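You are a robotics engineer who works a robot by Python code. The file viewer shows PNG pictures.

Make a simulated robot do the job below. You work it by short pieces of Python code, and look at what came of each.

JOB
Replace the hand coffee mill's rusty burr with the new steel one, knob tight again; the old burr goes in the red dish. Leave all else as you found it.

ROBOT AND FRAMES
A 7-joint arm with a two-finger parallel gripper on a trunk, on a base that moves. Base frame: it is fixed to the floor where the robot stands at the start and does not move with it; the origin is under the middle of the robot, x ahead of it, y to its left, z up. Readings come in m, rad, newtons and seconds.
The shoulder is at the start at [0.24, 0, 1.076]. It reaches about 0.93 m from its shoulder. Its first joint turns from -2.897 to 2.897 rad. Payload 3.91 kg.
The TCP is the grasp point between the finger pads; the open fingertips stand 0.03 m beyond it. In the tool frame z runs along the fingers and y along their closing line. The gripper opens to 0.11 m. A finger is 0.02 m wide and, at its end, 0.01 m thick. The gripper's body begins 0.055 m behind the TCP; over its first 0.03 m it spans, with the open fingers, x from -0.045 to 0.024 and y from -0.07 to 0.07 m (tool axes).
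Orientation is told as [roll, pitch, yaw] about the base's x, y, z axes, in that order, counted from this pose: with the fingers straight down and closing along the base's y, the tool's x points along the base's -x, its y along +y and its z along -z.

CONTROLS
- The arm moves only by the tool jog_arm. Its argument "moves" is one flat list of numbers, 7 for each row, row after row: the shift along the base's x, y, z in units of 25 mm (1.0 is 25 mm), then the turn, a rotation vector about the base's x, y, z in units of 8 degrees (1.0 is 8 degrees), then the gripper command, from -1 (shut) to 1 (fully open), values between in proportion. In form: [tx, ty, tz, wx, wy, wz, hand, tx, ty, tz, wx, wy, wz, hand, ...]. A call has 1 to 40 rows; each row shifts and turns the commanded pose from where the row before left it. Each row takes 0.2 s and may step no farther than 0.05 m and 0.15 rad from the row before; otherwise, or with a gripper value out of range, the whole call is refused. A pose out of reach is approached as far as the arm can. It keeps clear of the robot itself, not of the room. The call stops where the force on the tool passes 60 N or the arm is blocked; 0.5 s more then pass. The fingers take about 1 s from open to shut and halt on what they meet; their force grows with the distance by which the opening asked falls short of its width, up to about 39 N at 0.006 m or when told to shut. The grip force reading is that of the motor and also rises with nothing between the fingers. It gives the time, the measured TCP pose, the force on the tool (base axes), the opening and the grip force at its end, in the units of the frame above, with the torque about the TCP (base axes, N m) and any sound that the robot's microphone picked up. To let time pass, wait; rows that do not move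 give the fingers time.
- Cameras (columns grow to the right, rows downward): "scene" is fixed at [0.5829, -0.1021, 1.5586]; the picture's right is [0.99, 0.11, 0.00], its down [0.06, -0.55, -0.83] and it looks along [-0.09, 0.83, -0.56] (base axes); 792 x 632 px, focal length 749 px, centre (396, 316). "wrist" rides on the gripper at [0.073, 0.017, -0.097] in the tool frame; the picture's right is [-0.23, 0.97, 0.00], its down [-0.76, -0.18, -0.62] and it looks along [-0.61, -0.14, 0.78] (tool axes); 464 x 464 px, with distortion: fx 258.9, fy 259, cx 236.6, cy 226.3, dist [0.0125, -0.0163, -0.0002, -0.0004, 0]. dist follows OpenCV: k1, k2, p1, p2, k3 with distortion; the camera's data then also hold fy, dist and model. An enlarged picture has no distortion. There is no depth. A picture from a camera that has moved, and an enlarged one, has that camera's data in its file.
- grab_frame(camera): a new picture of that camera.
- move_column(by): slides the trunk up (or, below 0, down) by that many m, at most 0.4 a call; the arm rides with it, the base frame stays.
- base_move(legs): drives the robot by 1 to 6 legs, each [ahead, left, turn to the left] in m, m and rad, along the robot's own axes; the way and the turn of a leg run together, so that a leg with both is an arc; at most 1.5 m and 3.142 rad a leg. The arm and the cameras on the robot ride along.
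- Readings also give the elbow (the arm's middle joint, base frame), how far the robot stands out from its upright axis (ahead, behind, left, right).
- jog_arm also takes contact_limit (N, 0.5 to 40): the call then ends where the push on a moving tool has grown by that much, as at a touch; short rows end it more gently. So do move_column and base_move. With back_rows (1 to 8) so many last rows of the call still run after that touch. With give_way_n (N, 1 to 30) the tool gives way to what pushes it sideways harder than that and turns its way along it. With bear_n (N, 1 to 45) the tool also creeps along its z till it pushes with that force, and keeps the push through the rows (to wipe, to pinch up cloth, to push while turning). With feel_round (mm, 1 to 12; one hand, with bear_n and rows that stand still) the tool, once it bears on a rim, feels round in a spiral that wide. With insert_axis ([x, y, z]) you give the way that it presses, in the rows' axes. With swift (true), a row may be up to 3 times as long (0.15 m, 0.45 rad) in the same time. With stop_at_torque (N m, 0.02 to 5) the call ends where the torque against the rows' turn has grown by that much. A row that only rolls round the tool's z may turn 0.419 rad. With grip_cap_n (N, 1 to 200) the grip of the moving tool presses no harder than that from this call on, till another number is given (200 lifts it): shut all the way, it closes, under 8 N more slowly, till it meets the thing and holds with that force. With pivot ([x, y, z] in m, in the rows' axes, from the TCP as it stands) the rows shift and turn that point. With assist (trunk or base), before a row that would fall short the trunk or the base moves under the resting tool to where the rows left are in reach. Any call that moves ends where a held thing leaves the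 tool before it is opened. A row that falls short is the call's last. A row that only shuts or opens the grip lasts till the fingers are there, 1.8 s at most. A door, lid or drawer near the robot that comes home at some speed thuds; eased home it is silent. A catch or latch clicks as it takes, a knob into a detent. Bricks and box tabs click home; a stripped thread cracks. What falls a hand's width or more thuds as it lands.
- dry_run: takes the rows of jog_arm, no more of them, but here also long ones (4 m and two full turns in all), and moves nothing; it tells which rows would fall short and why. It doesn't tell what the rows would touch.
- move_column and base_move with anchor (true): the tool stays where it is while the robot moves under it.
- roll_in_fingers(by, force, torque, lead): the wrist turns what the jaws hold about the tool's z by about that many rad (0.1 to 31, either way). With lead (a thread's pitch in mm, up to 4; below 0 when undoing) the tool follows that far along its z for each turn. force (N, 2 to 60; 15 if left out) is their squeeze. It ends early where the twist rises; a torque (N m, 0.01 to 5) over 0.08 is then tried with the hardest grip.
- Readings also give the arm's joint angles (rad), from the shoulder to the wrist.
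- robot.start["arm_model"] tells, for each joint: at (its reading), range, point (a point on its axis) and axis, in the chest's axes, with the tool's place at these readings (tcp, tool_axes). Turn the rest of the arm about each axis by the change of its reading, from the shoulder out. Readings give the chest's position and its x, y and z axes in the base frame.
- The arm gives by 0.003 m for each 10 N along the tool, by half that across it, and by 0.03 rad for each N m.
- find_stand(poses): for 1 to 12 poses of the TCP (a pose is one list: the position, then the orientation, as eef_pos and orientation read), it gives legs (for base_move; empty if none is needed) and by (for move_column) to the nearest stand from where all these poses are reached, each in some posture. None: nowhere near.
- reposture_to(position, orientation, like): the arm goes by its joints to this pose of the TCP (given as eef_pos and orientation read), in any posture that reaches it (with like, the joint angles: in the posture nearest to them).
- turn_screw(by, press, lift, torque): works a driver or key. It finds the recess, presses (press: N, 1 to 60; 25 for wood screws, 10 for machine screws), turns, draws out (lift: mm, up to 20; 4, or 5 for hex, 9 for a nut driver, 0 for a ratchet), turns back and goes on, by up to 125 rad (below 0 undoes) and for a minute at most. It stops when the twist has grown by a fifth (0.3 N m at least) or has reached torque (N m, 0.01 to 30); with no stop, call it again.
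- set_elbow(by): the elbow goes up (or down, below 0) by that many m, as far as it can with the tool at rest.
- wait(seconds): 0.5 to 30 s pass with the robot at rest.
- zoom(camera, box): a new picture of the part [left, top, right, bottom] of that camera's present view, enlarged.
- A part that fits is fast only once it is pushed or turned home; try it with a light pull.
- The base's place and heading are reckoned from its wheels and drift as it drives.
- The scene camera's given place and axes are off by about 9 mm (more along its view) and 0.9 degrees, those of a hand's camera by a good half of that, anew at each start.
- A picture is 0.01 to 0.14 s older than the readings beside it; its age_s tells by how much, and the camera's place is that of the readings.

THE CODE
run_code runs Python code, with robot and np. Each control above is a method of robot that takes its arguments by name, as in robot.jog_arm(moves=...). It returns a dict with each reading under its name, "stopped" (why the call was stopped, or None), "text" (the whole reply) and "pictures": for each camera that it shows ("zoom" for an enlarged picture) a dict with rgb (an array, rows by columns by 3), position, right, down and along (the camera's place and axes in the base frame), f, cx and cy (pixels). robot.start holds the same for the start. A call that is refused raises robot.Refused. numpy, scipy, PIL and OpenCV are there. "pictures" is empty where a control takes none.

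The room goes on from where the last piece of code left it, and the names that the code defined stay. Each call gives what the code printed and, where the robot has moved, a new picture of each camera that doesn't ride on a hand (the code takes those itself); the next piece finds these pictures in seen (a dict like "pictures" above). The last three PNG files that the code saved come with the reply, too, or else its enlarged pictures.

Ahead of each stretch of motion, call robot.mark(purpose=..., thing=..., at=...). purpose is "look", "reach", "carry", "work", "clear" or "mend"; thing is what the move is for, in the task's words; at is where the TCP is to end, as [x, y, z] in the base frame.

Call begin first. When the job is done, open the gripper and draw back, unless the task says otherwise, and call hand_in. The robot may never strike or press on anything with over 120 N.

Request:
begin()

```text
The code runs in /workdir/runs/start0.
clock: 0.0
eef_pos: [0.2889, 0.3024, 1.1804]
orientation: [0.001, 0.0, 0.0]
force: [-0.2, 0.6, 0.2]
torque: [-0.02, 0.0, -0.02]
grip_width: 0.1097
finger_force: 0.1
joint angles: [-0.152, 2.051, -0.899, 2.046, 2.334, -1.854, 2.482]
elbow: [0.5378, 0.0747, 1.2642]
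trunk travel left (down, up): [-0.591, 0.092]
robot x, y, heading: [-0.0004, 0.0023, -0.0]
stands out: [0.617, 0.34, 0.372, 0.34]
chest position: [0.1404, -0.0005, 1.0759]
chest axes: [[1.0, 0.0, 0.0], [0.0, 1.0, 0.0], [0.0, 0.0, 1.0]]
at 0 s; pictures: scene
```

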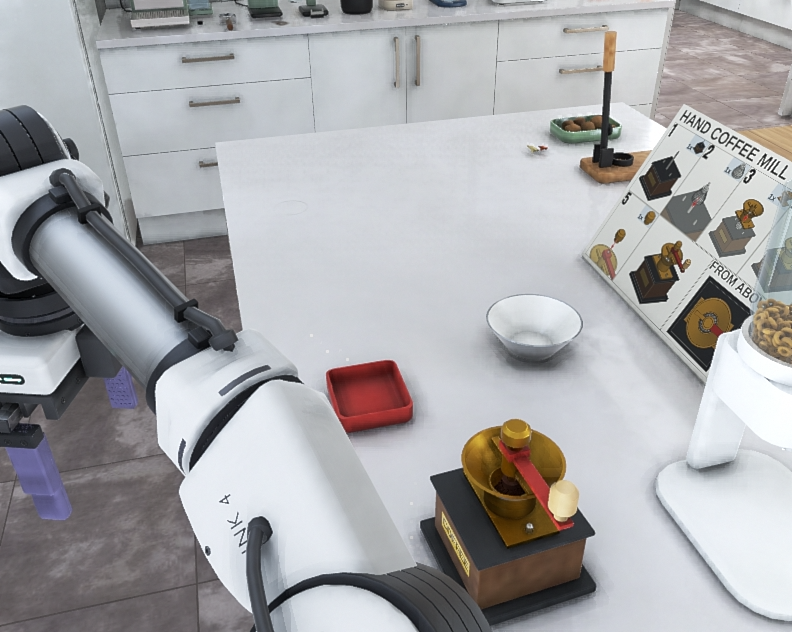

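```python
import json
from PIL import Image
print({k:v for k,v in robot.start.items() if k not in('pictures',)})
def sv(p,name):
    Image.fromarray(p['rgb']).save(name)
def z(cam,box,name):
    r=robot.zoom(camera=cam,box=box); p=r['pictures']['zoom']; sv(p,name); return p
z1=z('scene',[410,400,620,630],'z1.png')
z2=z('scene',[570,90,792,390],'z2.png')
w=robot.grab_frame(camera='wrist'); print(w['text']); sv(w['pictures']['wrist'],'w.png')
```

```text
{'stopped': None, 'text': 'clock: 0.0\neef_pos: [0.2889, 0.3024, 1.1804]\norientation: [0.001, 0.0, 0.0]\nforce: [-0.2, 0.6, 0.2]\ntorque: [-0.02, 0.0, -0.02]\ngrip_width: 0.1097\nfinger_force: 0.1\njoint angles: [-0.152, 2.051, -0.899, 2.046, 2.334, -1.854, 2.482]\nelbow: [0.5378, 0.0747, 1.2642]\ntrunk travel left (down, up): [-0.591, 0.092]\nrobot x, y, heading: [-0.0004, 0.0023, -0.0]\nstands out: [0.617, 0.34, 0.372, 0.34]\nchest position: [0.1404, -0.0005, 1.0759]\nchest axes: [[1.0, 0.0, 0.0], [0.0, 1.0, 0.0], [0.0, 0.0, 1.0]]', 'clock': 0.0, 'eef_pos': [0.2889, 0.3024, 1.1804], 'orientation': [0.001, 0.0, 0.0], 'force': [-0.2, 0.6, 0.2], 'torque': [-0.02, 0.0, -0.02], 'grip_width': 0.1097, 'finger_force': 0.1, 'joint angles': [-0.152, 2.051, -0.899, 2.046, 2.334, -1.854, 2.482], 'elbow': [0.5378, 0.0747, 1.2642], 'trunk travel left (down, up)': [-0.591, 0.092], 'robot x, y, heading': [-0.0004, 0.0023, -0.0], 'stands out': [0.617, 0.34, 0.372, 0.34], 'chest position': [0.1404, -0.0005, 1.0759], 'chest axes': [[1.0, 0.0, 0.0], [0.0, 1.0, 0.0], [0.0, 0.0, 1.0]], 'arm_model': {'at': [-0.15097, 2.05163, -0.89867, 2.04622, 2.33333, -1.85389, 2.48186], 'range': [[-2.86234, 2.86234], [-1.15192, 2.16421], [-2.56563, 2.56563], [0.03491, 2.56563], [-2.86234, 2.86234], [-2.00713, 2.00713], [-3.00197, 3.00197]], 'point': [[0.1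, 0.0, 0.1], [0.1, 0.0, 0.0], [0.1947, 0.0144, 0.0499], [0.4014, 0.0738, 0.186], [0.3349, 0.1575, 0.2415], [0.1491, 0.3015, 0.3099], [0.1492, 0.3016, 0.2399]], 'axis': [[0.0, 0.0, -1.0], [0.1505, -0.9886, 0.0], [0.8765, 0.1334, 0.4625], [-0.2641, -0.67, 0.6938], [-0.759, 0.5882, 0.2792], [0.6128, 0.7903, 0.0008], [0.0006, 0.0005, -1.0]], 'slides': [False, False, False, False, False, False, False], 'tcp': [0.1492, 0.3016, 0.1049], 'tool_axes': [[-1.0, -0.0001, -0.0006], [-0.0001, 1.0, 0.0005], [0.0006, 0.0005, -1.0]]}}
taken
at 0 s; pictures: z1.png, z2.png, w.png
```

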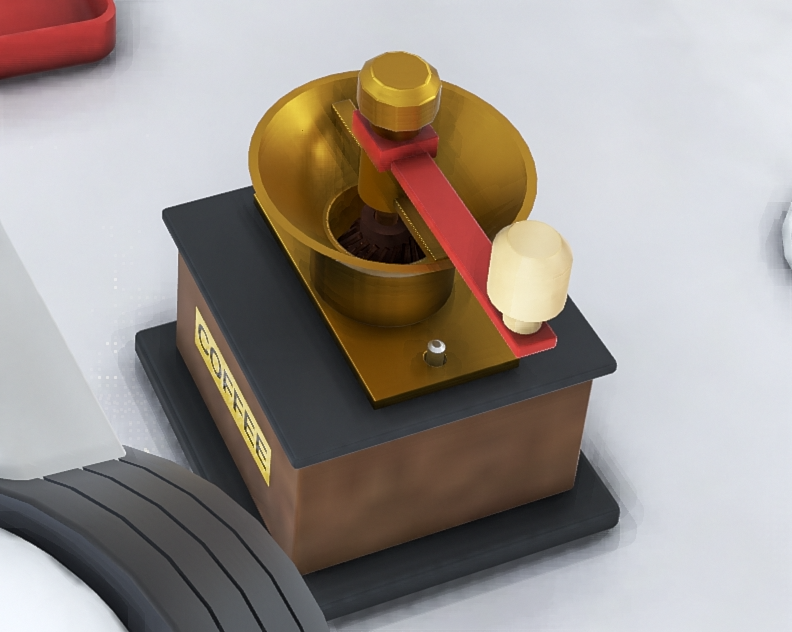

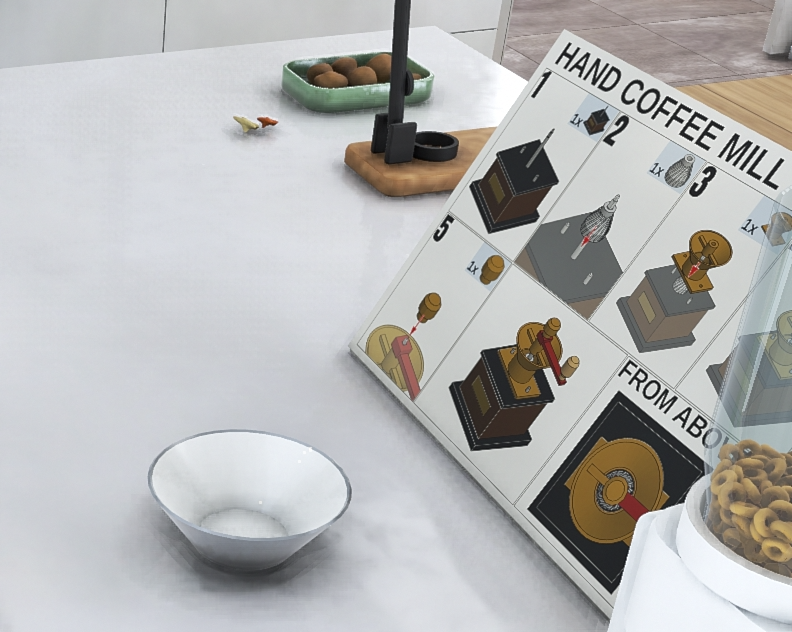

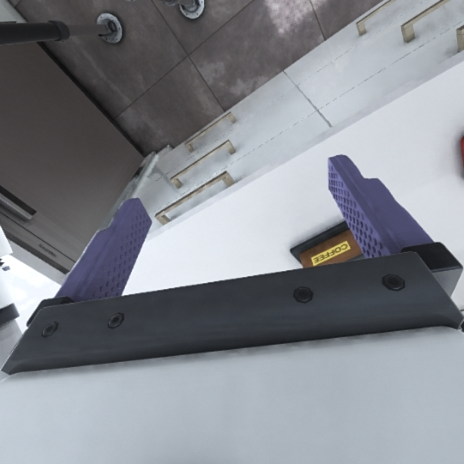

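```python
a=z('scene',[630,110,740,240],'z1.png')
b=z('scene',[690,140,792,300],'z2.png')
c=z('scene',[580,190,760,380],'z3.png')
```

```text
at 0 s; pictures: z1.png, z2.png, z3.png
```

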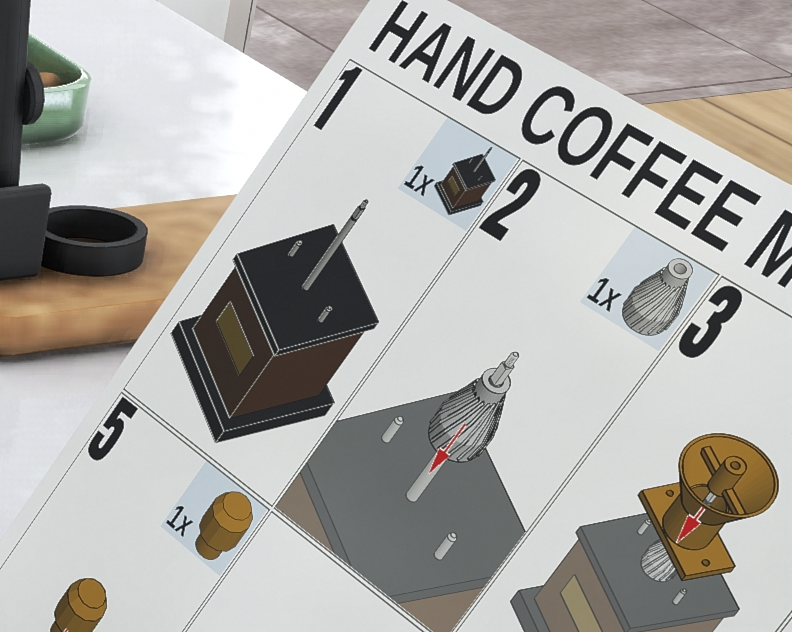

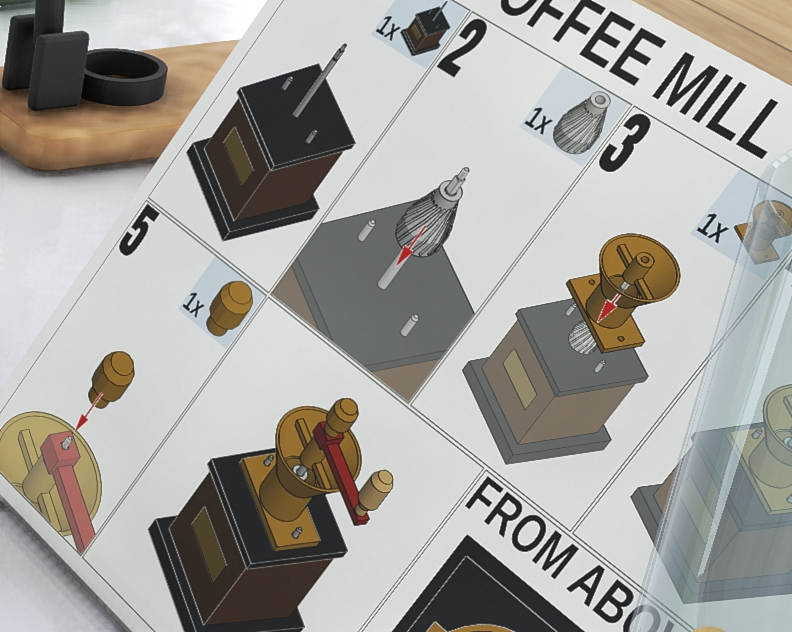

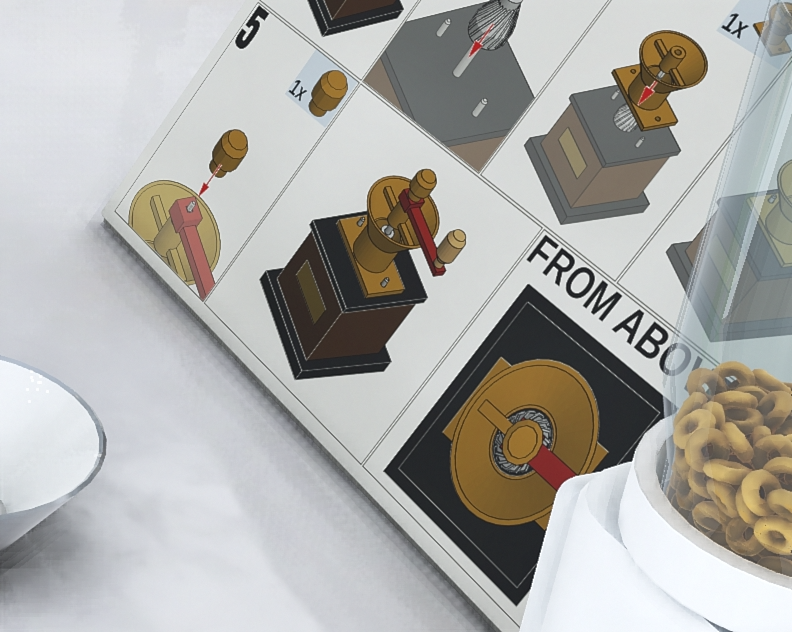

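```python
a=z('scene',[455,410,590,550],'z1.png')
b=z('scene',[310,280,600,450],'z2.png')
c=z('scene',[500,20,680,200],'z3.png')
print({k:v for k,v in a.items() if k!='rgb'})
print({k:v for k,v in robot.start['pictures']['scene'].items() if k!='rgb'})
print({k:v for k,v in w['pictures']['wrist'].items() if k!='rgb'})
```

```text
{'position': array([ 0.5829, -0.1021,  1.5586]), 'right': array([0.9937, 0.1121, 0.    ]), 'down': array([ 0.0623, -0.5522, -0.8314]), 'along': array([-0.0932,  0.8261, -0.5557]), 'f': 3381.8, 'cx': -175.1, 'cy': -424.3, 'age_s': 0.09}
{'position': array([ 0.5829, -0.1021,  1.5586]), 'right': array([0.9937, 0.1121, 0.    ]), 'down': array([ 0.0623, -0.5522, -0.8314]), 'along': array([-0.0932,  0.8261, -0.5557]), 'f': 749.1, 'cx': 396.0, 'cy': 316.0, 'age_s': 0.09}
{'position': array([0.2161, 0.3181, 1.2784]), 'right': array([2.271e-01, 9.739e-01, 5.000e-04]), 'down': array([ 0.7609, -0.1777,  0.6241]), 'along': array([ 0.6079, -0.1413, -0.7814]), 'f': 258.9, 'cx': 236.6, 'cy': 226.3, 'fy': 259.0, 'dist': array([ 0.0125, -0.0163, -0.0002, -0.0004,  0.    ]), 'model': 'radial', 'age_s': 0.037}
at 0 s; pictures: z1.png, z2.png, z3.png
```

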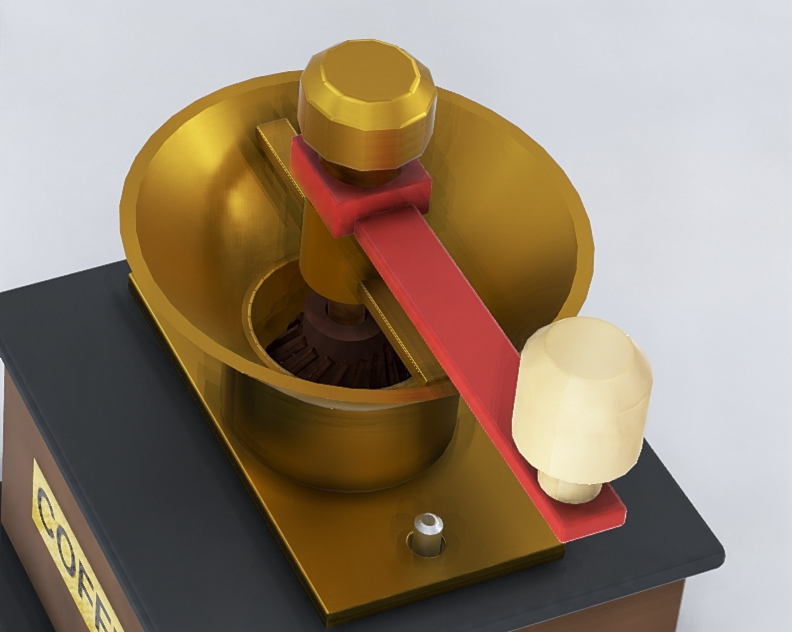

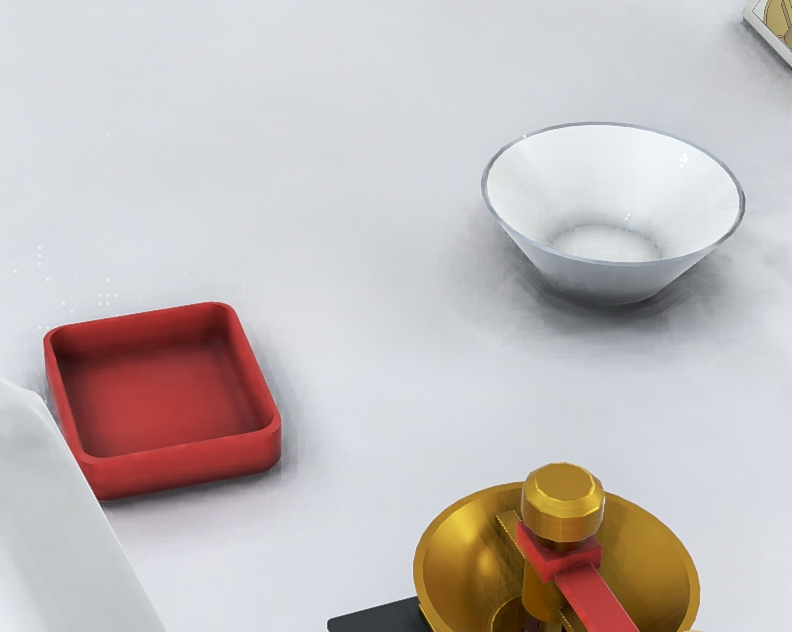

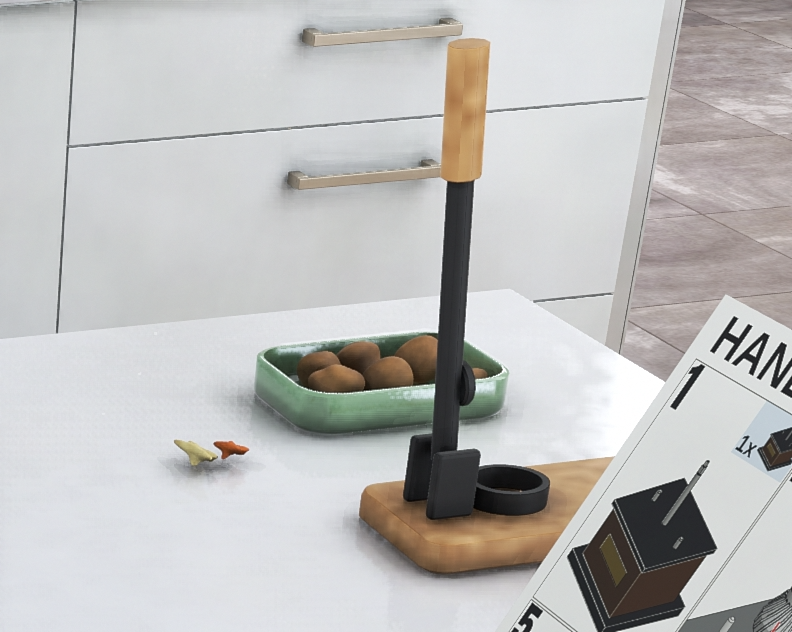

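```python
a=z('wrist',[270,110,464,304],'z1.png')
b=z('wrist',[100,150,330,330],'z2.png')
c=z('scene',[380,480,620,632],'z3.png')
print({k:v for k,v in a.items() if k!='rgb'})
print({k:v for k,v in c.items() if k!='rgb'})
wa=a; sc=c
```

```text
{'position': array([0.2161, 0.3181, 1.2784]), 'right': array([2.271e-01, 9.739e-01, 5.000e-04]), 'down': array([ 0.7609, -0.1777,  0.6241]), 'along': array([ 0.6079, -0.1413, -0.7814]), 'f': 615.8, 'cx': -79.4, 'cy': 278.1, 'age_s': 0.037}
{'position': array([ 0.5829, -0.1021,  1.5586]), 'right': array([0.9937, 0.1121, 0.    ]), 'down': array([ 0.0623, -0.5522, -0.8314]), 'along': array([-0.0932,  0.8261, -0.5557]), 'f': 2472.1, 'cx': 52.8, 'cy': -410.8, 'age_s': 0.09}
at 0 s; pictures: z1.png, z2.png, z3.png
```

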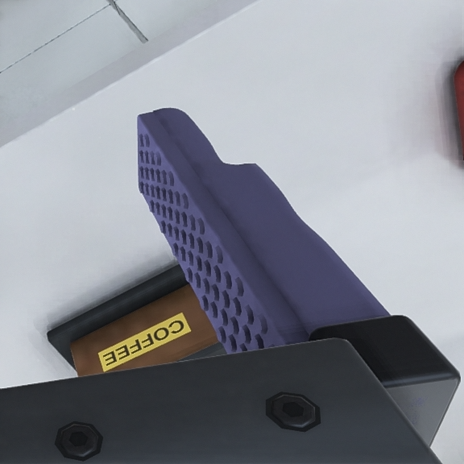

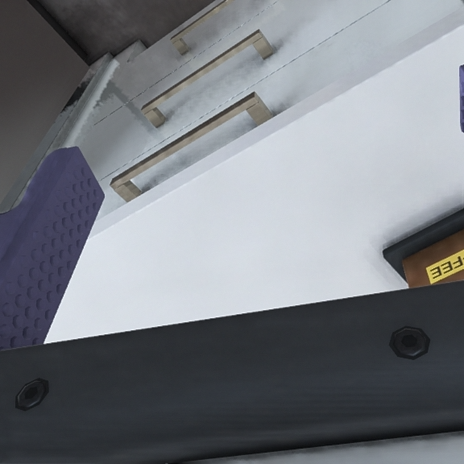

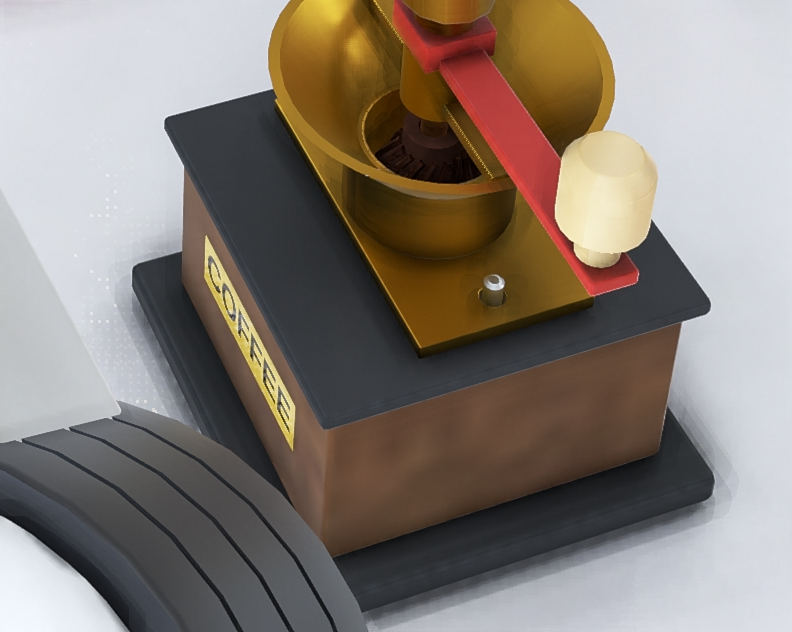

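```python
import cv2
def ray(p,u,v):
    if 'dist' in p and p.get('dist') is not None:
        K=np.array([[p['f'],0,p['cx']],[0,p.get('fy',p['f']),p['cy']],[0,0,1]])
        x,y=cv2.undistortPoints(np.array([[[u,v]]],float),K,np.array(p['dist']))[0,0]
    else:
        x=(u-p['cx'])/p['f']; y=(v-p['cy'])/p.get('fy',p['f'])
    d=np.array(p['along'])+x*np.array(p['right'])+y*np.array(p['down'])
    return np.array(p['position'],float), d/np.linalg.norm(d)
def tri(*obs):
    A=np.zeros((3,3)); b=np.zeros(3); rs=[ray(*o) for o in obs]
    for o,d in rs:
        M=np.eye(3)-np.outer(d,d); A+=M; b+=M@o
    X=np.linalg.solve(A,b)
    return X,[round(float(np.linalg.norm(np.cross(X-o,d))),4) for o,d in rs]
def onz(p,u,v,zz):
    o,d=ray(p,u,v); return o+d*(zz-o[2])/d[2]
def proj(p,X):
    d=np.array(X)-p['position']; zz=d@p['along']; x=d@p['right']/zz; y=d@p['down']/zz
    if 'dist' in p:
        k1,k2,p1,p2,k3=p['dist']; r2=x*x+y*y; s=1+k1*r2+k2*r2*r2
        x,y=x*s+2*p1*x*y+p2*(r2+2*x*x), y*s+p1*(r2+2*y*y)+2*p2*x*y
    return np.array([p['cx']+p['f']*x,p['cy']+p.get('fy',p['f'])*y])
np.set_printoptions(precision=4,suppress=True)
for a_,b_ in [((182,313),(205,278)),((191,331),(204,235)),((98,353),(293,451)),((104,371),(295,407))]:
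    print(tri((wa,*a_),(sc,*b_)))
S0=robot.start['pictures']['scene']
for zt in (0.88,0.9,0.92):
    print(zt,[onz(sc,*q,zt) for q in [(135,300),(712,497)]], onz(S0,370,410,zt), onz(S0,535,345,zt), onz(S0,216,142,zt),onz(S0,240,330,zt))
```

```text
(array([0.5708, 0.443 , 0.9254]), [0.0009, 0.0009])
(array([0.5698, 0.4426, 0.9462]), [0.0008, 0.0008])
(array([0.6009, 0.3784, 0.9256]), [0.0017, 0.0017])
(array([0.6005, 0.3786, 0.9458]), [0.0017, 0.0017])
0.88 [array([0.5468, 0.4709, 0.88  ]), array([0.7363, 0.4127, 0.88  ])] [0.4597 0.672  0.88  ] [0.6909 0.8508 0.88  ] [-0.0655  1.6336  0.88  ] [0.2277 0.8393 0.88  ]
0.9 [array([0.5479, 0.454 , 0.9   ]), array([0.7318, 0.3976, 0.9   ])] [0.4633 0.6492 0.9   ] [0.6878 0.8227 0.9   ] [-0.0464  1.5825  0.9   ] [0.2382 0.8115 0.9   ]
0.92 [array([0.549 , 0.4371, 0.92  ]), array([0.7273, 0.3824, 0.92  ])] [0.4669 0.6264 0.92  ] [0.6846 0.7946 0.92  ] [-0.0273  1.5313  0.92  ] [0.2487 0.7838 0.92  ]
at 0 s; pictures: none, as the robot has not moved
```

```python
def onplane(p,u,v,P0,n):
    o,d=ray(p,u,v); n=np.array(n,float); return o+d*((np.array(P0)-o)@n)/(d@n)
L0=np.array([0.5855,0.4105,0.936]); th=np.radians(25); ex=np.array([np.cos(th),np.sin(th),0]); ey=np.array([-np.sin(th),np.cos(th),0])
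for q in [(328,432),(333,553),(183,285),(185,170)]:
    print(q,onplane(sc,*q,L0,ex))
for h in (0.965,0.97,0.975):
    c=[onz(sc,*q,h) for q in [(164,119),(326,420),(711,302)]]
    print(h,c,np.linalg.norm(c[0]-c[1]),np.linalg.norm(c[2]-c[1]),(c[0]+c[2])/2, np.degrees(np.arctan2(*(c[2]-c[1])[1::-1])),np.degrees(np.arctan2(*(c[0]-c[1])[1::-1])))
m1=z('scene',[455,410,590,550],'z1.png')
```

```text
(328, 432) [0.6102 0.3575 0.9656]
(333, 553) [0.6145 0.3483 0.923 ]
(183, 285) [0.5636 0.4575 0.9055]
(185, 170) [0.5626 0.4597 0.9579]
0.965 [array([0.5545, 0.4745, 0.965 ]), array([0.6096, 0.362 , 0.965 ]), array([0.7242, 0.4178, 0.965 ])] 0.1252417667524391 0.12748863417775735 [0.6393 0.4461 0.965 ] 25.982815153825683 116.11325863513154
0.97 [array([0.5547, 0.4696, 0.97  ]), array([0.6094, 0.3581, 0.97  ]), array([0.723 , 0.4135, 0.97  ])] 0.12418683273329793 0.1264147743885243 [0.6389 0.4415 0.97  ] 25.982815153825683 116.11325863513149
0.975 [array([0.5549, 0.4647, 0.975 ]), array([0.6091, 0.3542, 0.975 ]), array([0.7218, 0.4091, 0.975 ])] 0.12313189871415678 0.12534091459929114 [0.6384 0.4369 0.975 ] 25.982815153825705 116.11325863513154
at 0 s; pictures: z1.png
```

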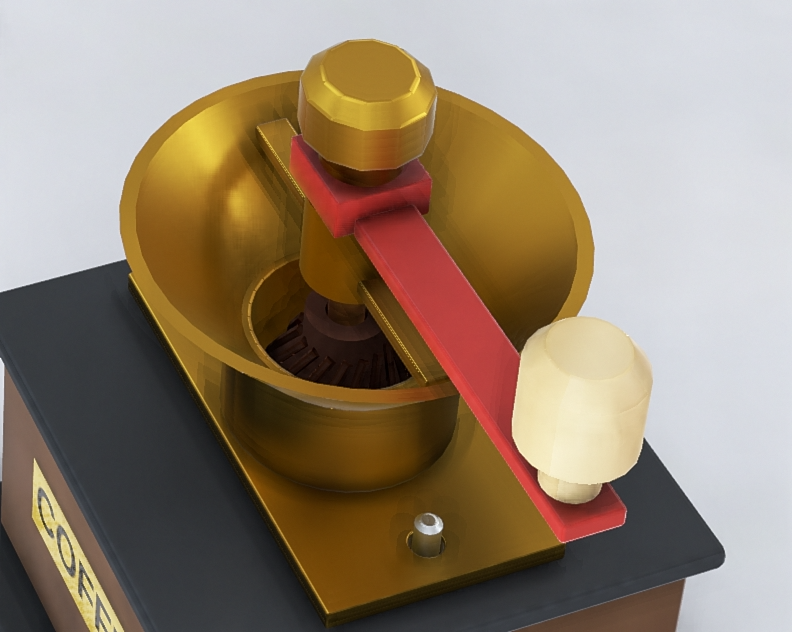

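```python
th=np.radians(26); ex=np.array([np.cos(th),np.sin(th),0]); ey=np.array([-np.sin(th),np.cos(th),0])
AX=np.array([0.639,0.444,0.967])
def onaxis(p,u,v,A):
    o,d=ray(p,u,v); t=((A-o)[:2]@d[:2])/(d[:2]@d[:2]); X=o+t*d
    return X, t/p['f']
for n,q in dict(knobtop=(368,72),knobshoulder=(367,95),knobbot=(365,130),hubtop=(362,168),rim=(357,236),throat=(347,322),burrtop=(347,310),base=(342,412)).items():
    print(n,onaxis(m1,*q,AX))
for h in (1.045,1.05,1.055,1.06):
    print(h,onz(m1,563,536,h),onz(m1,627,512,h),onz(m1,357,225,h),onz(m1,417,205,h))
print([onz(m1,*q,0.972) for q in [(328,615),(563,543),(128,272),(427,541)]])
print(robot.find_stand(poses=[[0.639,0.444,1.07,0,0,0.45],[0.639,0.444,1.15,0,0,0.45],[0.46,0.66,0.95,0,0,0.45]]))
```

```text
knobtop (array([0.637 , 0.4442, 1.0734]), np.float64(0.00021664637567625852))
knobshoulder (array([0.6373, 0.4442, 1.0669]), np.float64(0.00021791606770202136))
knobbot (array([0.6378, 0.4441, 1.057 ]), np.float64(0.0002198940936370037))
hubtop (array([0.6381, 0.4441, 1.0459]), np.float64(0.00022210768287684254))
rim (array([0.6388, 0.444 , 1.0258]), np.float64(0.00022622491949171272))
throat (array([0.6389, 0.444 , 0.9991]), np.float64(0.00023177370367192886))
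burrtop (array([0.6386, 0.444 , 1.0029]), np.float64(0.00023099205789472364))
base (array([0.6402, 0.4439, 0.9704]), np.float64(0.00023790862293037376))
1.045 [0.6746 0.3479 1.045 ] [0.6873 0.3552 1.045 ] [0.6368 0.4276 1.045 ] [0.6497 0.435  1.045 ]
1.05 [0.6737 0.3435 1.05  ] [0.6863 0.3508 1.05  ] [0.6363 0.4224 1.05  ] [0.649  0.4298 1.05  ]
1.055 [0.6728 0.3392 1.055 ] [0.6853 0.3463 1.055 ] [0.6358 0.4173 1.055 ] [0.6484 0.4246 1.055 ]
1.06 [0.6719 0.3348 1.06  ] [0.6842 0.3419 1.06  ] [0.6353 0.4121 1.06  ] [0.6477 0.4194 1.06  ]
[array([0.6362, 0.3846, 0.972 ]), array([0.6875, 0.4099, 0.972 ]), array([0.5899, 0.4809, 0.972 ]), array([0.658 , 0.4071, 0.972 ])]
{'stopped': None, 'text': 'legs: [[0.0, 0.15, 0.0]]\nby: 0.0', 'legs': [[0.0, 0.15, 0.0]], 'by': 0.0, 'pictures': {}}
at 0 s; pictures: scene
```

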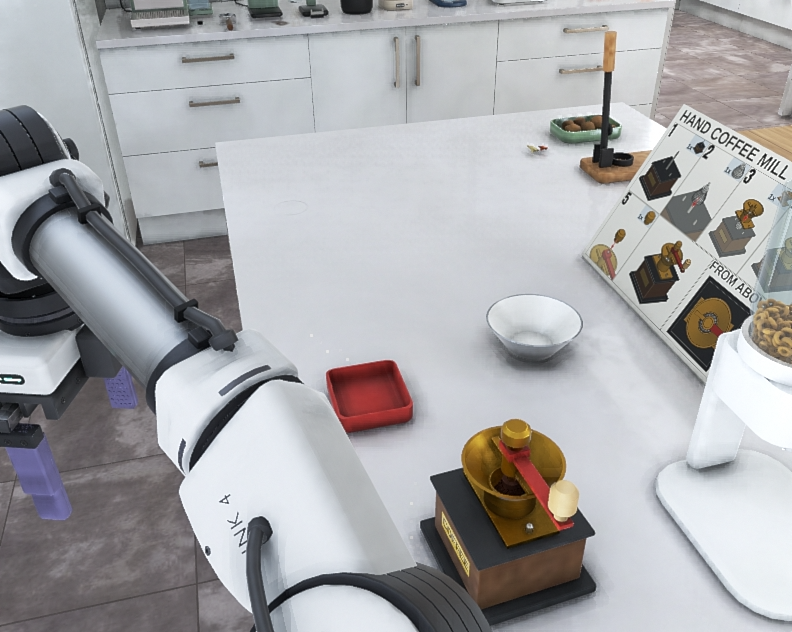

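```python
W0=w['pictures']['wrist']
print([onz(W0,*q,0.893) for q in [(170,225),(250,181),(330,130),(460,52)]])
print([onz(W0,*q,0.0) for q in [(160,150),(230,108),(283,70),(380,5)]])
print([onz(W0,*q,0.893) for q in [(330,157),(350,157),(380,180),(430,245),(365,255),(330,190)]])
from scipy.spatial.transform import Rotation as Rot
def Rtool(o):
    return Rot.from_euler('xyz',o).as_matrix()@np.diag([-1.,1,-1])
def mkrows(p0,o0,wps,g0=1.0,vmax=0.04,wmax=0.13):
    rows=[];p=np.array(p0,float);R=Rot.from_euler('xyz',o0)
    for wp in wps:
        q=np.array(wp[0],float);Rq=Rot.from_euler('xyz',wp[1]);g=wp[2]
        rv=(Rq*R.inv()).as_rotvec()
        n=max(1,int(np.ceil(max(np.linalg.norm(q-p)/vmax,np.linalg.norm(rv)/wmax))))
        for i in range(n): rows+=list((q-p)/n/0.025)+list(rv/n/np.radians(8))+[g]
        p=q;R=Rq
    return [float(x) for x in rows]
p0=robot.start['eef_pos']
for sh in [(0,0),(-0.09,0.24)]:
  s=np.array([sh[0],sh[1],0])
  for yaw in (-64,116):
    y=np.radians(yaw)
    wps=[(np.array([0.639,0.444,1.18])-s,[0,0,y/2],1),(np.array([0.639,0.444,1.08])-s,[0,0,y],1),(np.array([0.639,0.444,1.17])-s,[0,0,y],1),(np.array([0.46,0.65,0.96])-s,[0,0,y],1)]
    r=robot.dry_run(moves=mkrows(p0,[0,0,0],wps,vmax=0.1,wmax=0.3)); print(sh,yaw,r['text'])
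```

```text
[array([0.4842, 0.1262, 0.893 ]), array([0.4267, 0.2922, 0.893 ]), array([0.3711, 0.4229, 0.893 ]), array([0.3086, 0.583 , 0.893 ])]
[array([ 0.6363, -0.1807,  0.    ]), array([0.5224, 0.2161, 0.    ]), array([0.4267, 0.4727, 0.    ]), array([0.295 , 0.8557, 0.    ])]
[array([0.4139, 0.4226, 0.893 ]), array([0.4211, 0.4531, 0.893 ]), array([0.4742, 0.5033, 0.893 ]), array([0.652, 0.618, 0.893]), array([0.6516, 0.492 , 0.893 ]), array([0.4749, 0.4222, 0.893 ])]
(0, 0) -64 every row is in reach
(0, 0) 116 every row is in reach
(-0.09, 0.24) -64 every row is in reach
(-0.09, 0.24) 116 every row is in reach
at 0 s; pictures: scene
```

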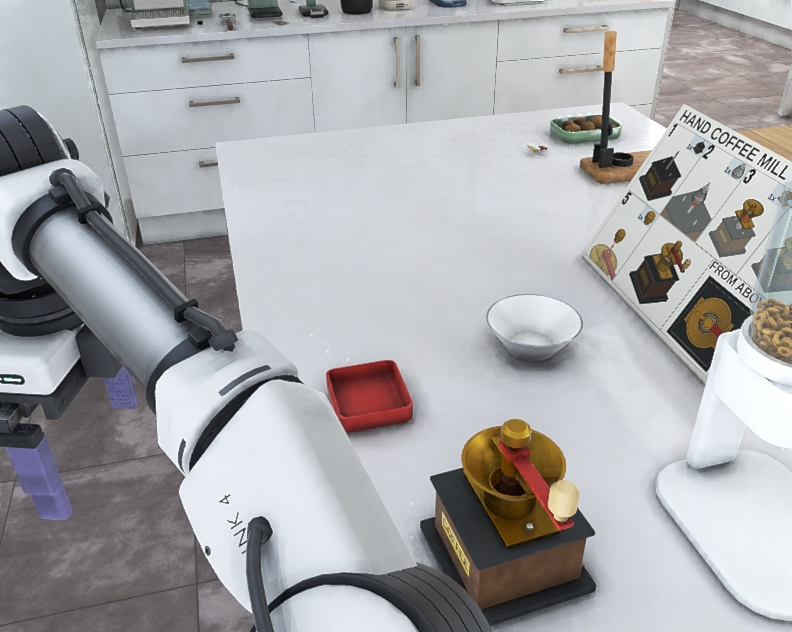

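```python
robot.mark(purpose='reach',thing='coffee mill knob (stand in front of the mill)',at=[0.181,0.582,1.18])
r=robot.base_move(legs=[[-0.108,0.28,0.0]])
print(r['text'])
last=r
```

```text
clock: 2.9
eef_pos: [0.1831, 0.5775, 1.181]
orientation: [0.001, 0.0, 0.001]
force: [0.8, 0.5, -0.3]
torque: [0.01, 0.0, 0.01]
grip_width: 0.1097
finger_force: 0.1
joint angles: [-0.152, 2.053, -0.899, 2.046, 2.334, -1.854, 2.482]
elbow: [0.4355, 0.3505, 1.2627]
trunk travel left (down, up): [-0.591, 0.092]
robot x, y, heading: [-0.1069, 0.2809, -0.001]
stands out: [0.617, 0.34, 0.371, 0.34]
chest position: [0.0349, 0.277, 1.0751]
chest axes: [[1.0, 0.0019, -0.0002], [-0.0019, 1.0, 0.0004], [0.0002, -0.0004, 1.0]]
at 3 s; pictures: scene
```

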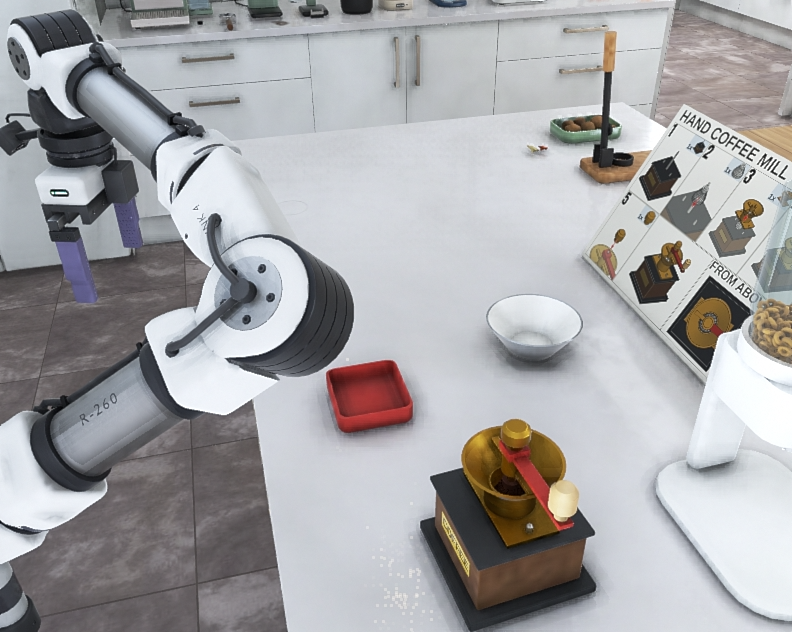

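```python
LOG=[]
def snap(cam='wrist',name=None):
    r=robot.grab_frame(camera=cam); p=r['pictures'][cam]
    if name: sv(p,name)
    return p
W1=snap('wrist','w.png'); W1['state']=last
f1=z('scene',[0,140,200,310],'z1.png')
b1=z('scene',[470,280,600,385],'z2.png')
print({k:v for k,v in W1.items() if k not in('rgb','state')})
```

```text
{'position': array([0.1101, 0.5941, 1.2792]), 'right': array([0.2266, 0.974 , 0.0009]), 'down': array([ 0.7621, -0.178 ,  0.6225]), 'along': array([ 0.6064, -0.1404, -0.7826]), 'f': 258.9, 'cx': 236.6, 'cy': 226.3, 'fy': 259.0, 'dist': array([ 0.0125, -0.0163, -0.0002, -0.0004,  0.    ]), 'model': 'radial', 'age_s': 0.048}
at 3 s; pictures: w.png, z1.png, z2.png
```

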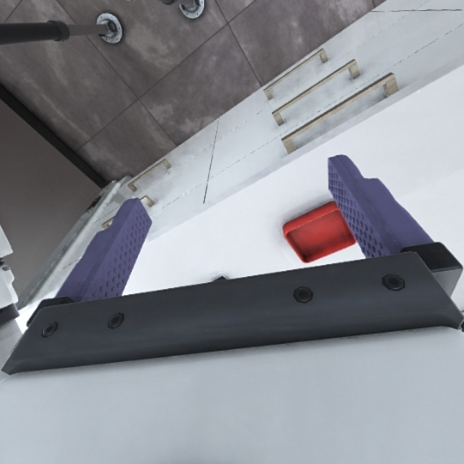

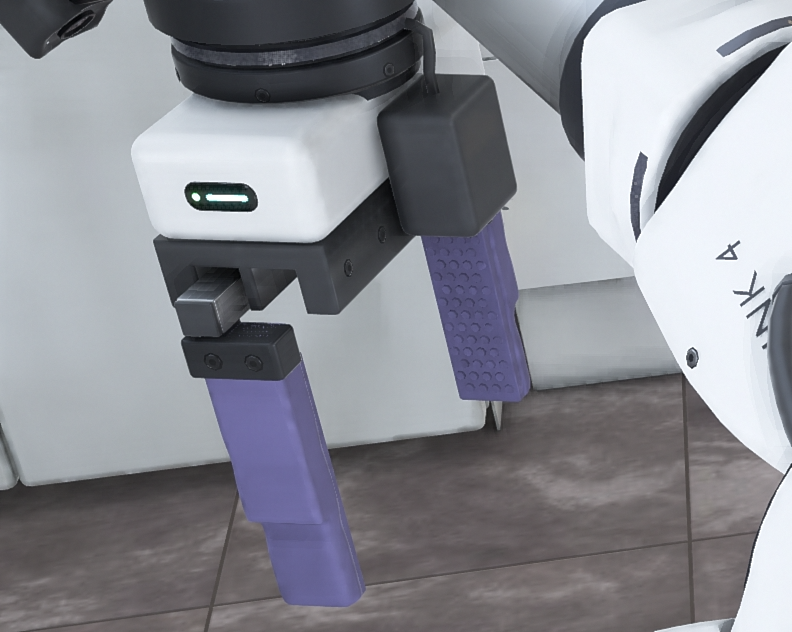

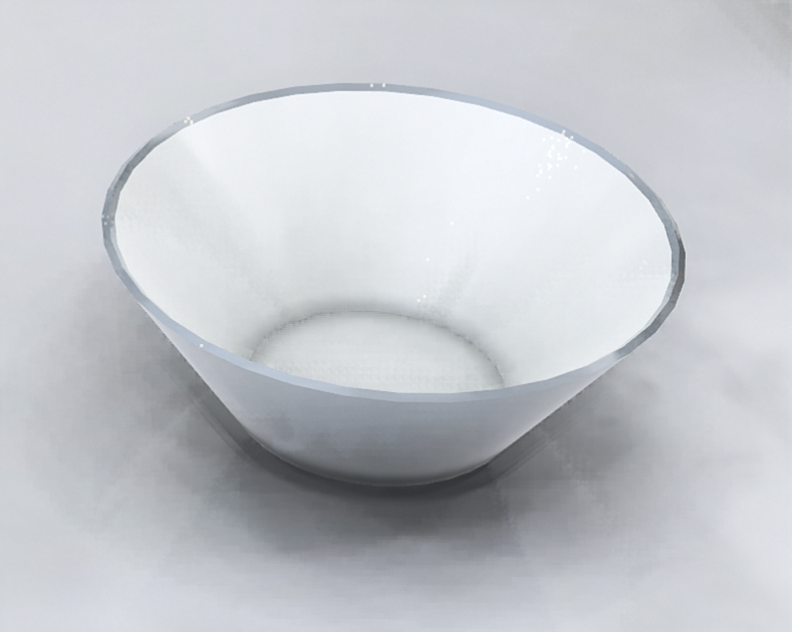

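```python
def G(wd): return float(np.clip(2*wd/0.11-1,-1,1))
CUR={'p':np.array(last['eef_pos'],float),'R':Rot.from_euler('xyz',last['orientation']),'g':1.0}
def brief(r):
    print({k:r.get(k) for k in ('clock','stopped','eef_pos','orientation','force','torque','grip_width','finger_force','joint angles')})
    for l in r['text'].split('\n'):
        if not any(l.startswith(k) for k in ('clock','eef_pos','orientation','force:','torque:','grip_width','finger_force','joint angles','elbow','trunk travel','robot x','stands out','chest')): print('  >',l)
def sync(r):
    global last
    last=r; CUR['p']=np.array(r['eef_pos'],float); CUR['R']=Rot.from_euler('xyz',r['orientation'])
def yawR(deg): return Rot.from_euler('z',np.radians(deg))
def plan(wps,v=0.04,wv=0.13,ease=True):
    """wps: list of (pos, Rot or None, grip or None[, step])"""
    rows=[];p=CUR['p'].copy();R=CUR['R'];g=CUR['g']
    for wp in wps:
        q=np.array(wp[0],float); Rq=wp[1] if wp[1] is not None else R; gq=wp[2] if wp[2] is not None else g
        vv=wp[3] if len(wp)>3 else v
        rv=(Rq*R.inv()).as_rotvec()
        n=max(1,int(np.ceil(max(np.linalg.norm(q-p)/vv,np.linalg.norm(rv)/wv)-1e-9)))
        for i in range(n): rows.append(list((q-p)/n/0.025)+list(rv/n/np.radians(8))+[gq])
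        p=q;R=Rq;g=gq
    return rows,p,R,g
def go(wps,v=0.04,wv=0.13,hold=0,**kw):
    rows,p,R,g=plan(wps,v,wv)
    rows+= [[0,0,0,0,0,0,g]]*hold
    r=robot.jog_arm(moves=[float(x) for row in rows for x in row],**kw)
    CUR['g']=g; sync(r); brief(r)
    print('  err mm',(CUR['p']-p)*1000,'deg',np.degrees((CUR['R']*R.inv()).as_rotvec()))
    return r
robot.mark(purpose='reach',thing='coffee mill knob',at=[0.639,0.444,1.083])
r=go([((0.52,0.475,1.18),yawR(20),G(0.07))])
W2=snap('wrist','w.png'); W2['state']=last
```

```text
{'clock': 5.1, 'stopped': None, 'eef_pos': [0.5222, 0.4777, 1.179], 'orientation': [0.003, -0.001, 0.347], 'force': [-0.2, -0.9, -0.2], 'torque': [0.0, 0.03, -0.03], 'grip_width': 0.0698, 'finger_force': 0.1, 'joint angles': [0.449, 1.946, -1.068, 1.676, 2.04, -1.988, 1.08]}
  > joints allow a turn about the tool's z of: [1.92, -4.014]
  err mm [ 2.2  2.7 -1. ] deg [ 0.1811  0.0048 -0.1183]
at 5 s; pictures: scene, w.png
```

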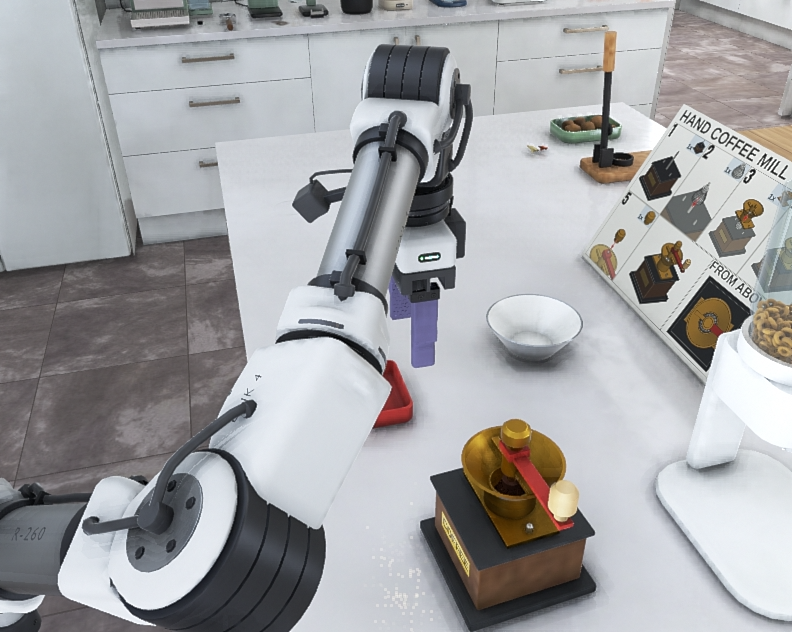

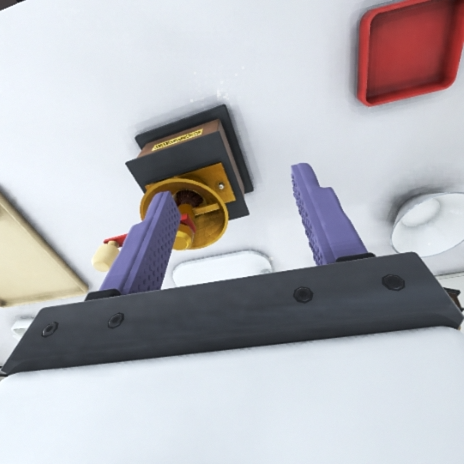

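```python
w2a=z('wrist',[0,180,160,340],'z1.png')
w2b=z('wrist',[85,95,265,275],'z2.png')
s2=z('scene',[370,240,490,380],'z3.png')
print([onz(W2,*q,0.9) for q in [(0,188),(88,287),(5,305)]])
```

```text
[array([0.7115, 0.1048, 0.9   ]), array([0.9612, 0.1899, 0.9   ]), array([ 1.0574, -0.0293,  0.9   ])]
at 5 s; pictures: z1.png, z2.png, z3.png
```

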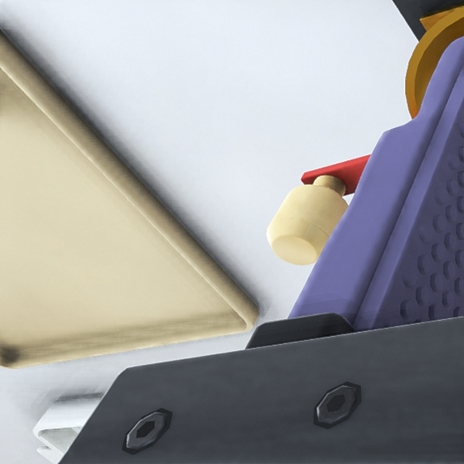

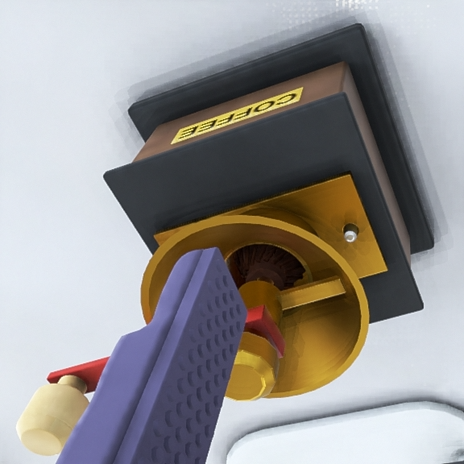

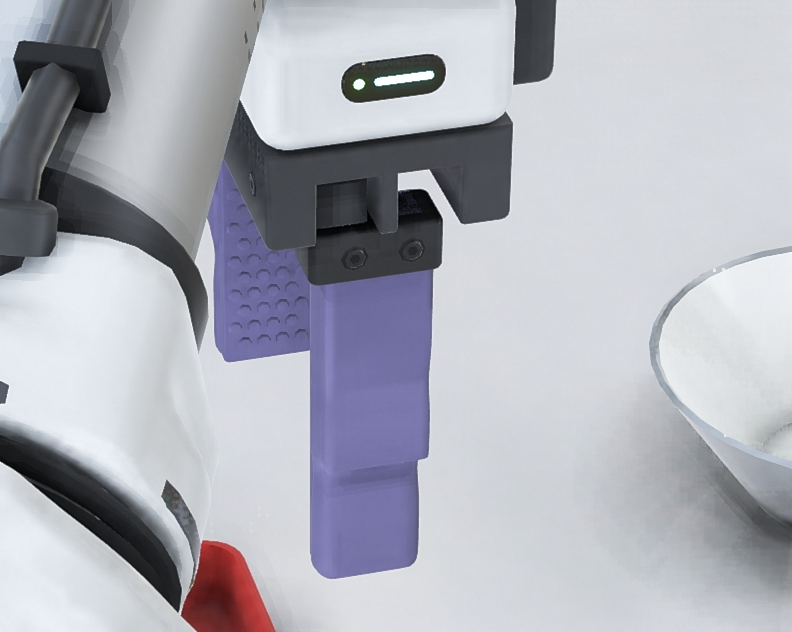

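```python
for n,a_,b_ in [('top-+',(345,92),(164,119)),('top--',(103,175),(326,420)),('plate-+',(351,174),(275,99)),('plate--',(153,236),(420,347)),('labBL',(303,87),(205,278)),('labBR',(178,130),(293,451)),('handle',(40,441),(611,155)),('base-+',(363,24),(132,267))]:
    print(n,tri((w2b,*a_),(sc,*b_)))
def fk_tips(st,wd=None):
    R=Rtool(st['orientation']); p=np.array(st['eef_pos']); h=st['grip_width']/2
    return {(sx,sy,k):p+R@np.array([sx*0.01,sy*(h+k*0.01),0.03]) for sx in(-1,1) for sy in(-1,1) for k in (0,1)}
for k,X in fk_tips(W2['state']).items(): print(k,proj(s2,X),proj(W2,X))
for k,X in fk_tips(W1['state']).items(): print(k,proj(f1,X),proj(W1,X))
```

```text
top-+ (array([0.5524, 0.4616, 0.9763]), [0.003, 0.003])
top-- (array([0.6056, 0.3497, 0.9779]), [0.0038, 0.0038])
plate-+ (array([0.5877, 0.4675, 0.983 ]), [0.0027, 0.0027])
plate-- (array([0.632 , 0.3723, 0.9849]), [0.0033, 0.0033])
labBL (array([0.5684, 0.4389, 0.9293]), [0.0031, 0.0031])
labBR (array([0.5984, 0.3742, 0.9312]), [0.0034, 0.0034])
handle (array([0.6716, 0.3508, 1.0891]), [0.0035, 0.0035])
base-+ (array([0.5424, 0.4666, 0.8995]), [0.0035, 0.0035])
(-1, -1, 0) [353.5381 511.6293] [185.6115 213.8167]
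(-1, -1, 1) [366.457  540.7167] [170.1805 216.7998]
(-1, 1, 0) [271.1851 326.2084] [301.3095 191.3775]
(-1, 1, 1) [260.399 301.923] [319.1796 187.9016]
(1, -1, 0) [257.7436 525.4731] [173.2892 185.6281]
(1, -1, 1) [269.5898 554.8925] [156.6887 189.1194]
(1, 1, 0) [182.2659 338.0288] [298.5046 159.1359]
(1, 1, 1) [172.385  313.4902] [317.9635 154.9981]
(-1, -1, 0) [337.9935 545.7384] [154.5897 220.1135]
(-1, -1, 1) [321.8289 564.5609] [139.7   223.013]
(-1, 1, 0) [495.1659 362.7222] [336.5256 184.5409]
(-1, 1, 1) [507.8803 347.9171] [355.1009 180.898 ]
(1, -1, 0) [269.7855 541.5906] [139.9038 192.9995]
(1, -1, 1) [252.9306 560.3238] [123.9398 196.3817]
(1, 1, 0) [433.714  359.3935] [336.7978 151.0053]
(1, 1, 1) [446.9785 344.6507] [357.0789 146.6623]
at 5 s; pictures: none, as the robot has not moved
```

```python
r=go([((0.60,0.445,1.155),yawR(26),G(0.052)),((0.634,0.436,1.135),yawR(26),G(0.052))],v=0.03,hold=1)
W3=snap('wrist','w.png'); W3['state']=last
w3a=z('wrist',[130,60,330,260],'z1.png')
s3=z('scene',[440,330,610,560],'z2.png')
```

```text
{'clock': 6.4, 'stopped': None, 'eef_pos': [0.6312, 0.4349, 1.1366], 'orientation': [-0.003, 0.006, 0.455], 'force': [1.0, 0.4, -0.8], 'torque': [-0.06, -0.03, 0.03], 'grip_width': 0.0519, 'finger_force': 0.0, 'joint angles': [0.469, 1.899, -1.229, 1.454, 1.876, -1.937, 0.642]}
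  > joints allow a turn about the tool's z of: [2.443, -3.665]
  err mm [-2.8 -1.1  1.6] deg [-0.3053  0.2334  0.0701]
at 6 s; pictures: scene, w.png, z1.png, z2.png
```

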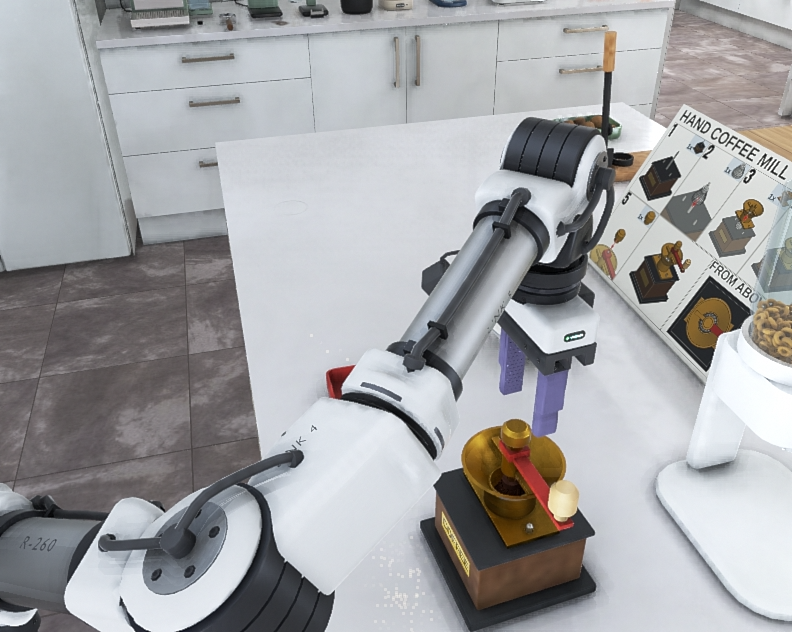

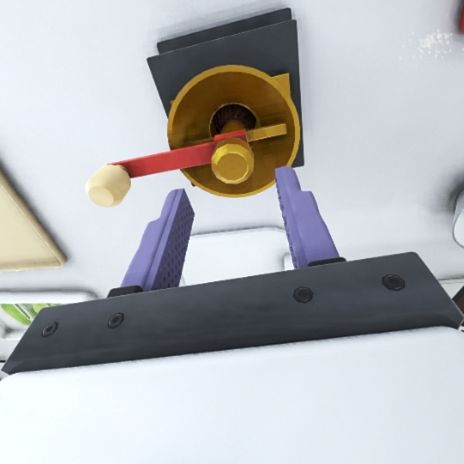

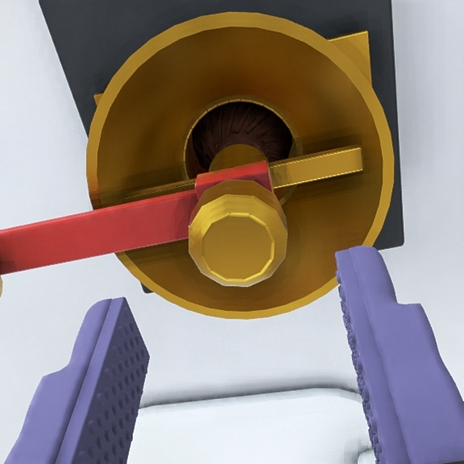

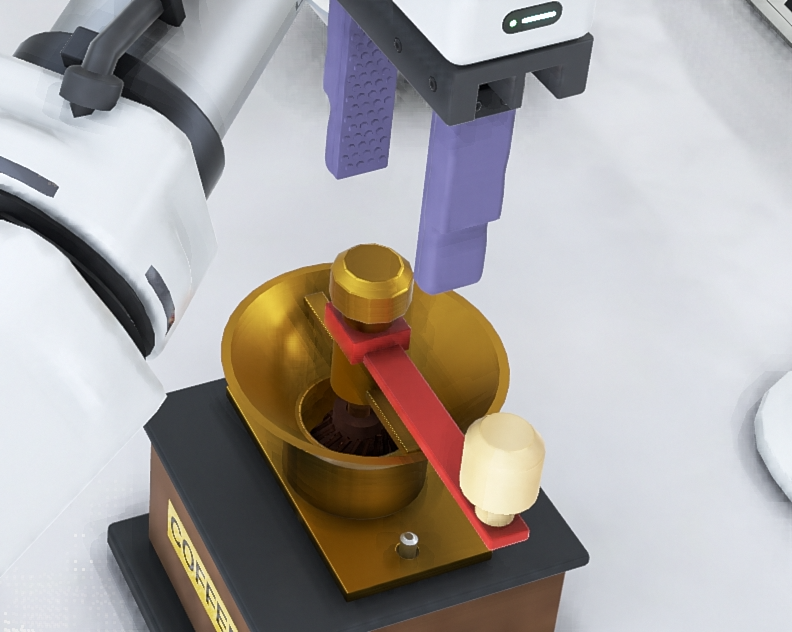

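```python
w3b=z('wrist',[190,110,290,210],'z1.png')
w3c=z('wrist',[70,130,200,260],'z2.png')
s3b=z('scene',[470,360,602,465],'z3.png')
```

```text
at 6 s; pictures: z1.png, z2.png, z3.png
```

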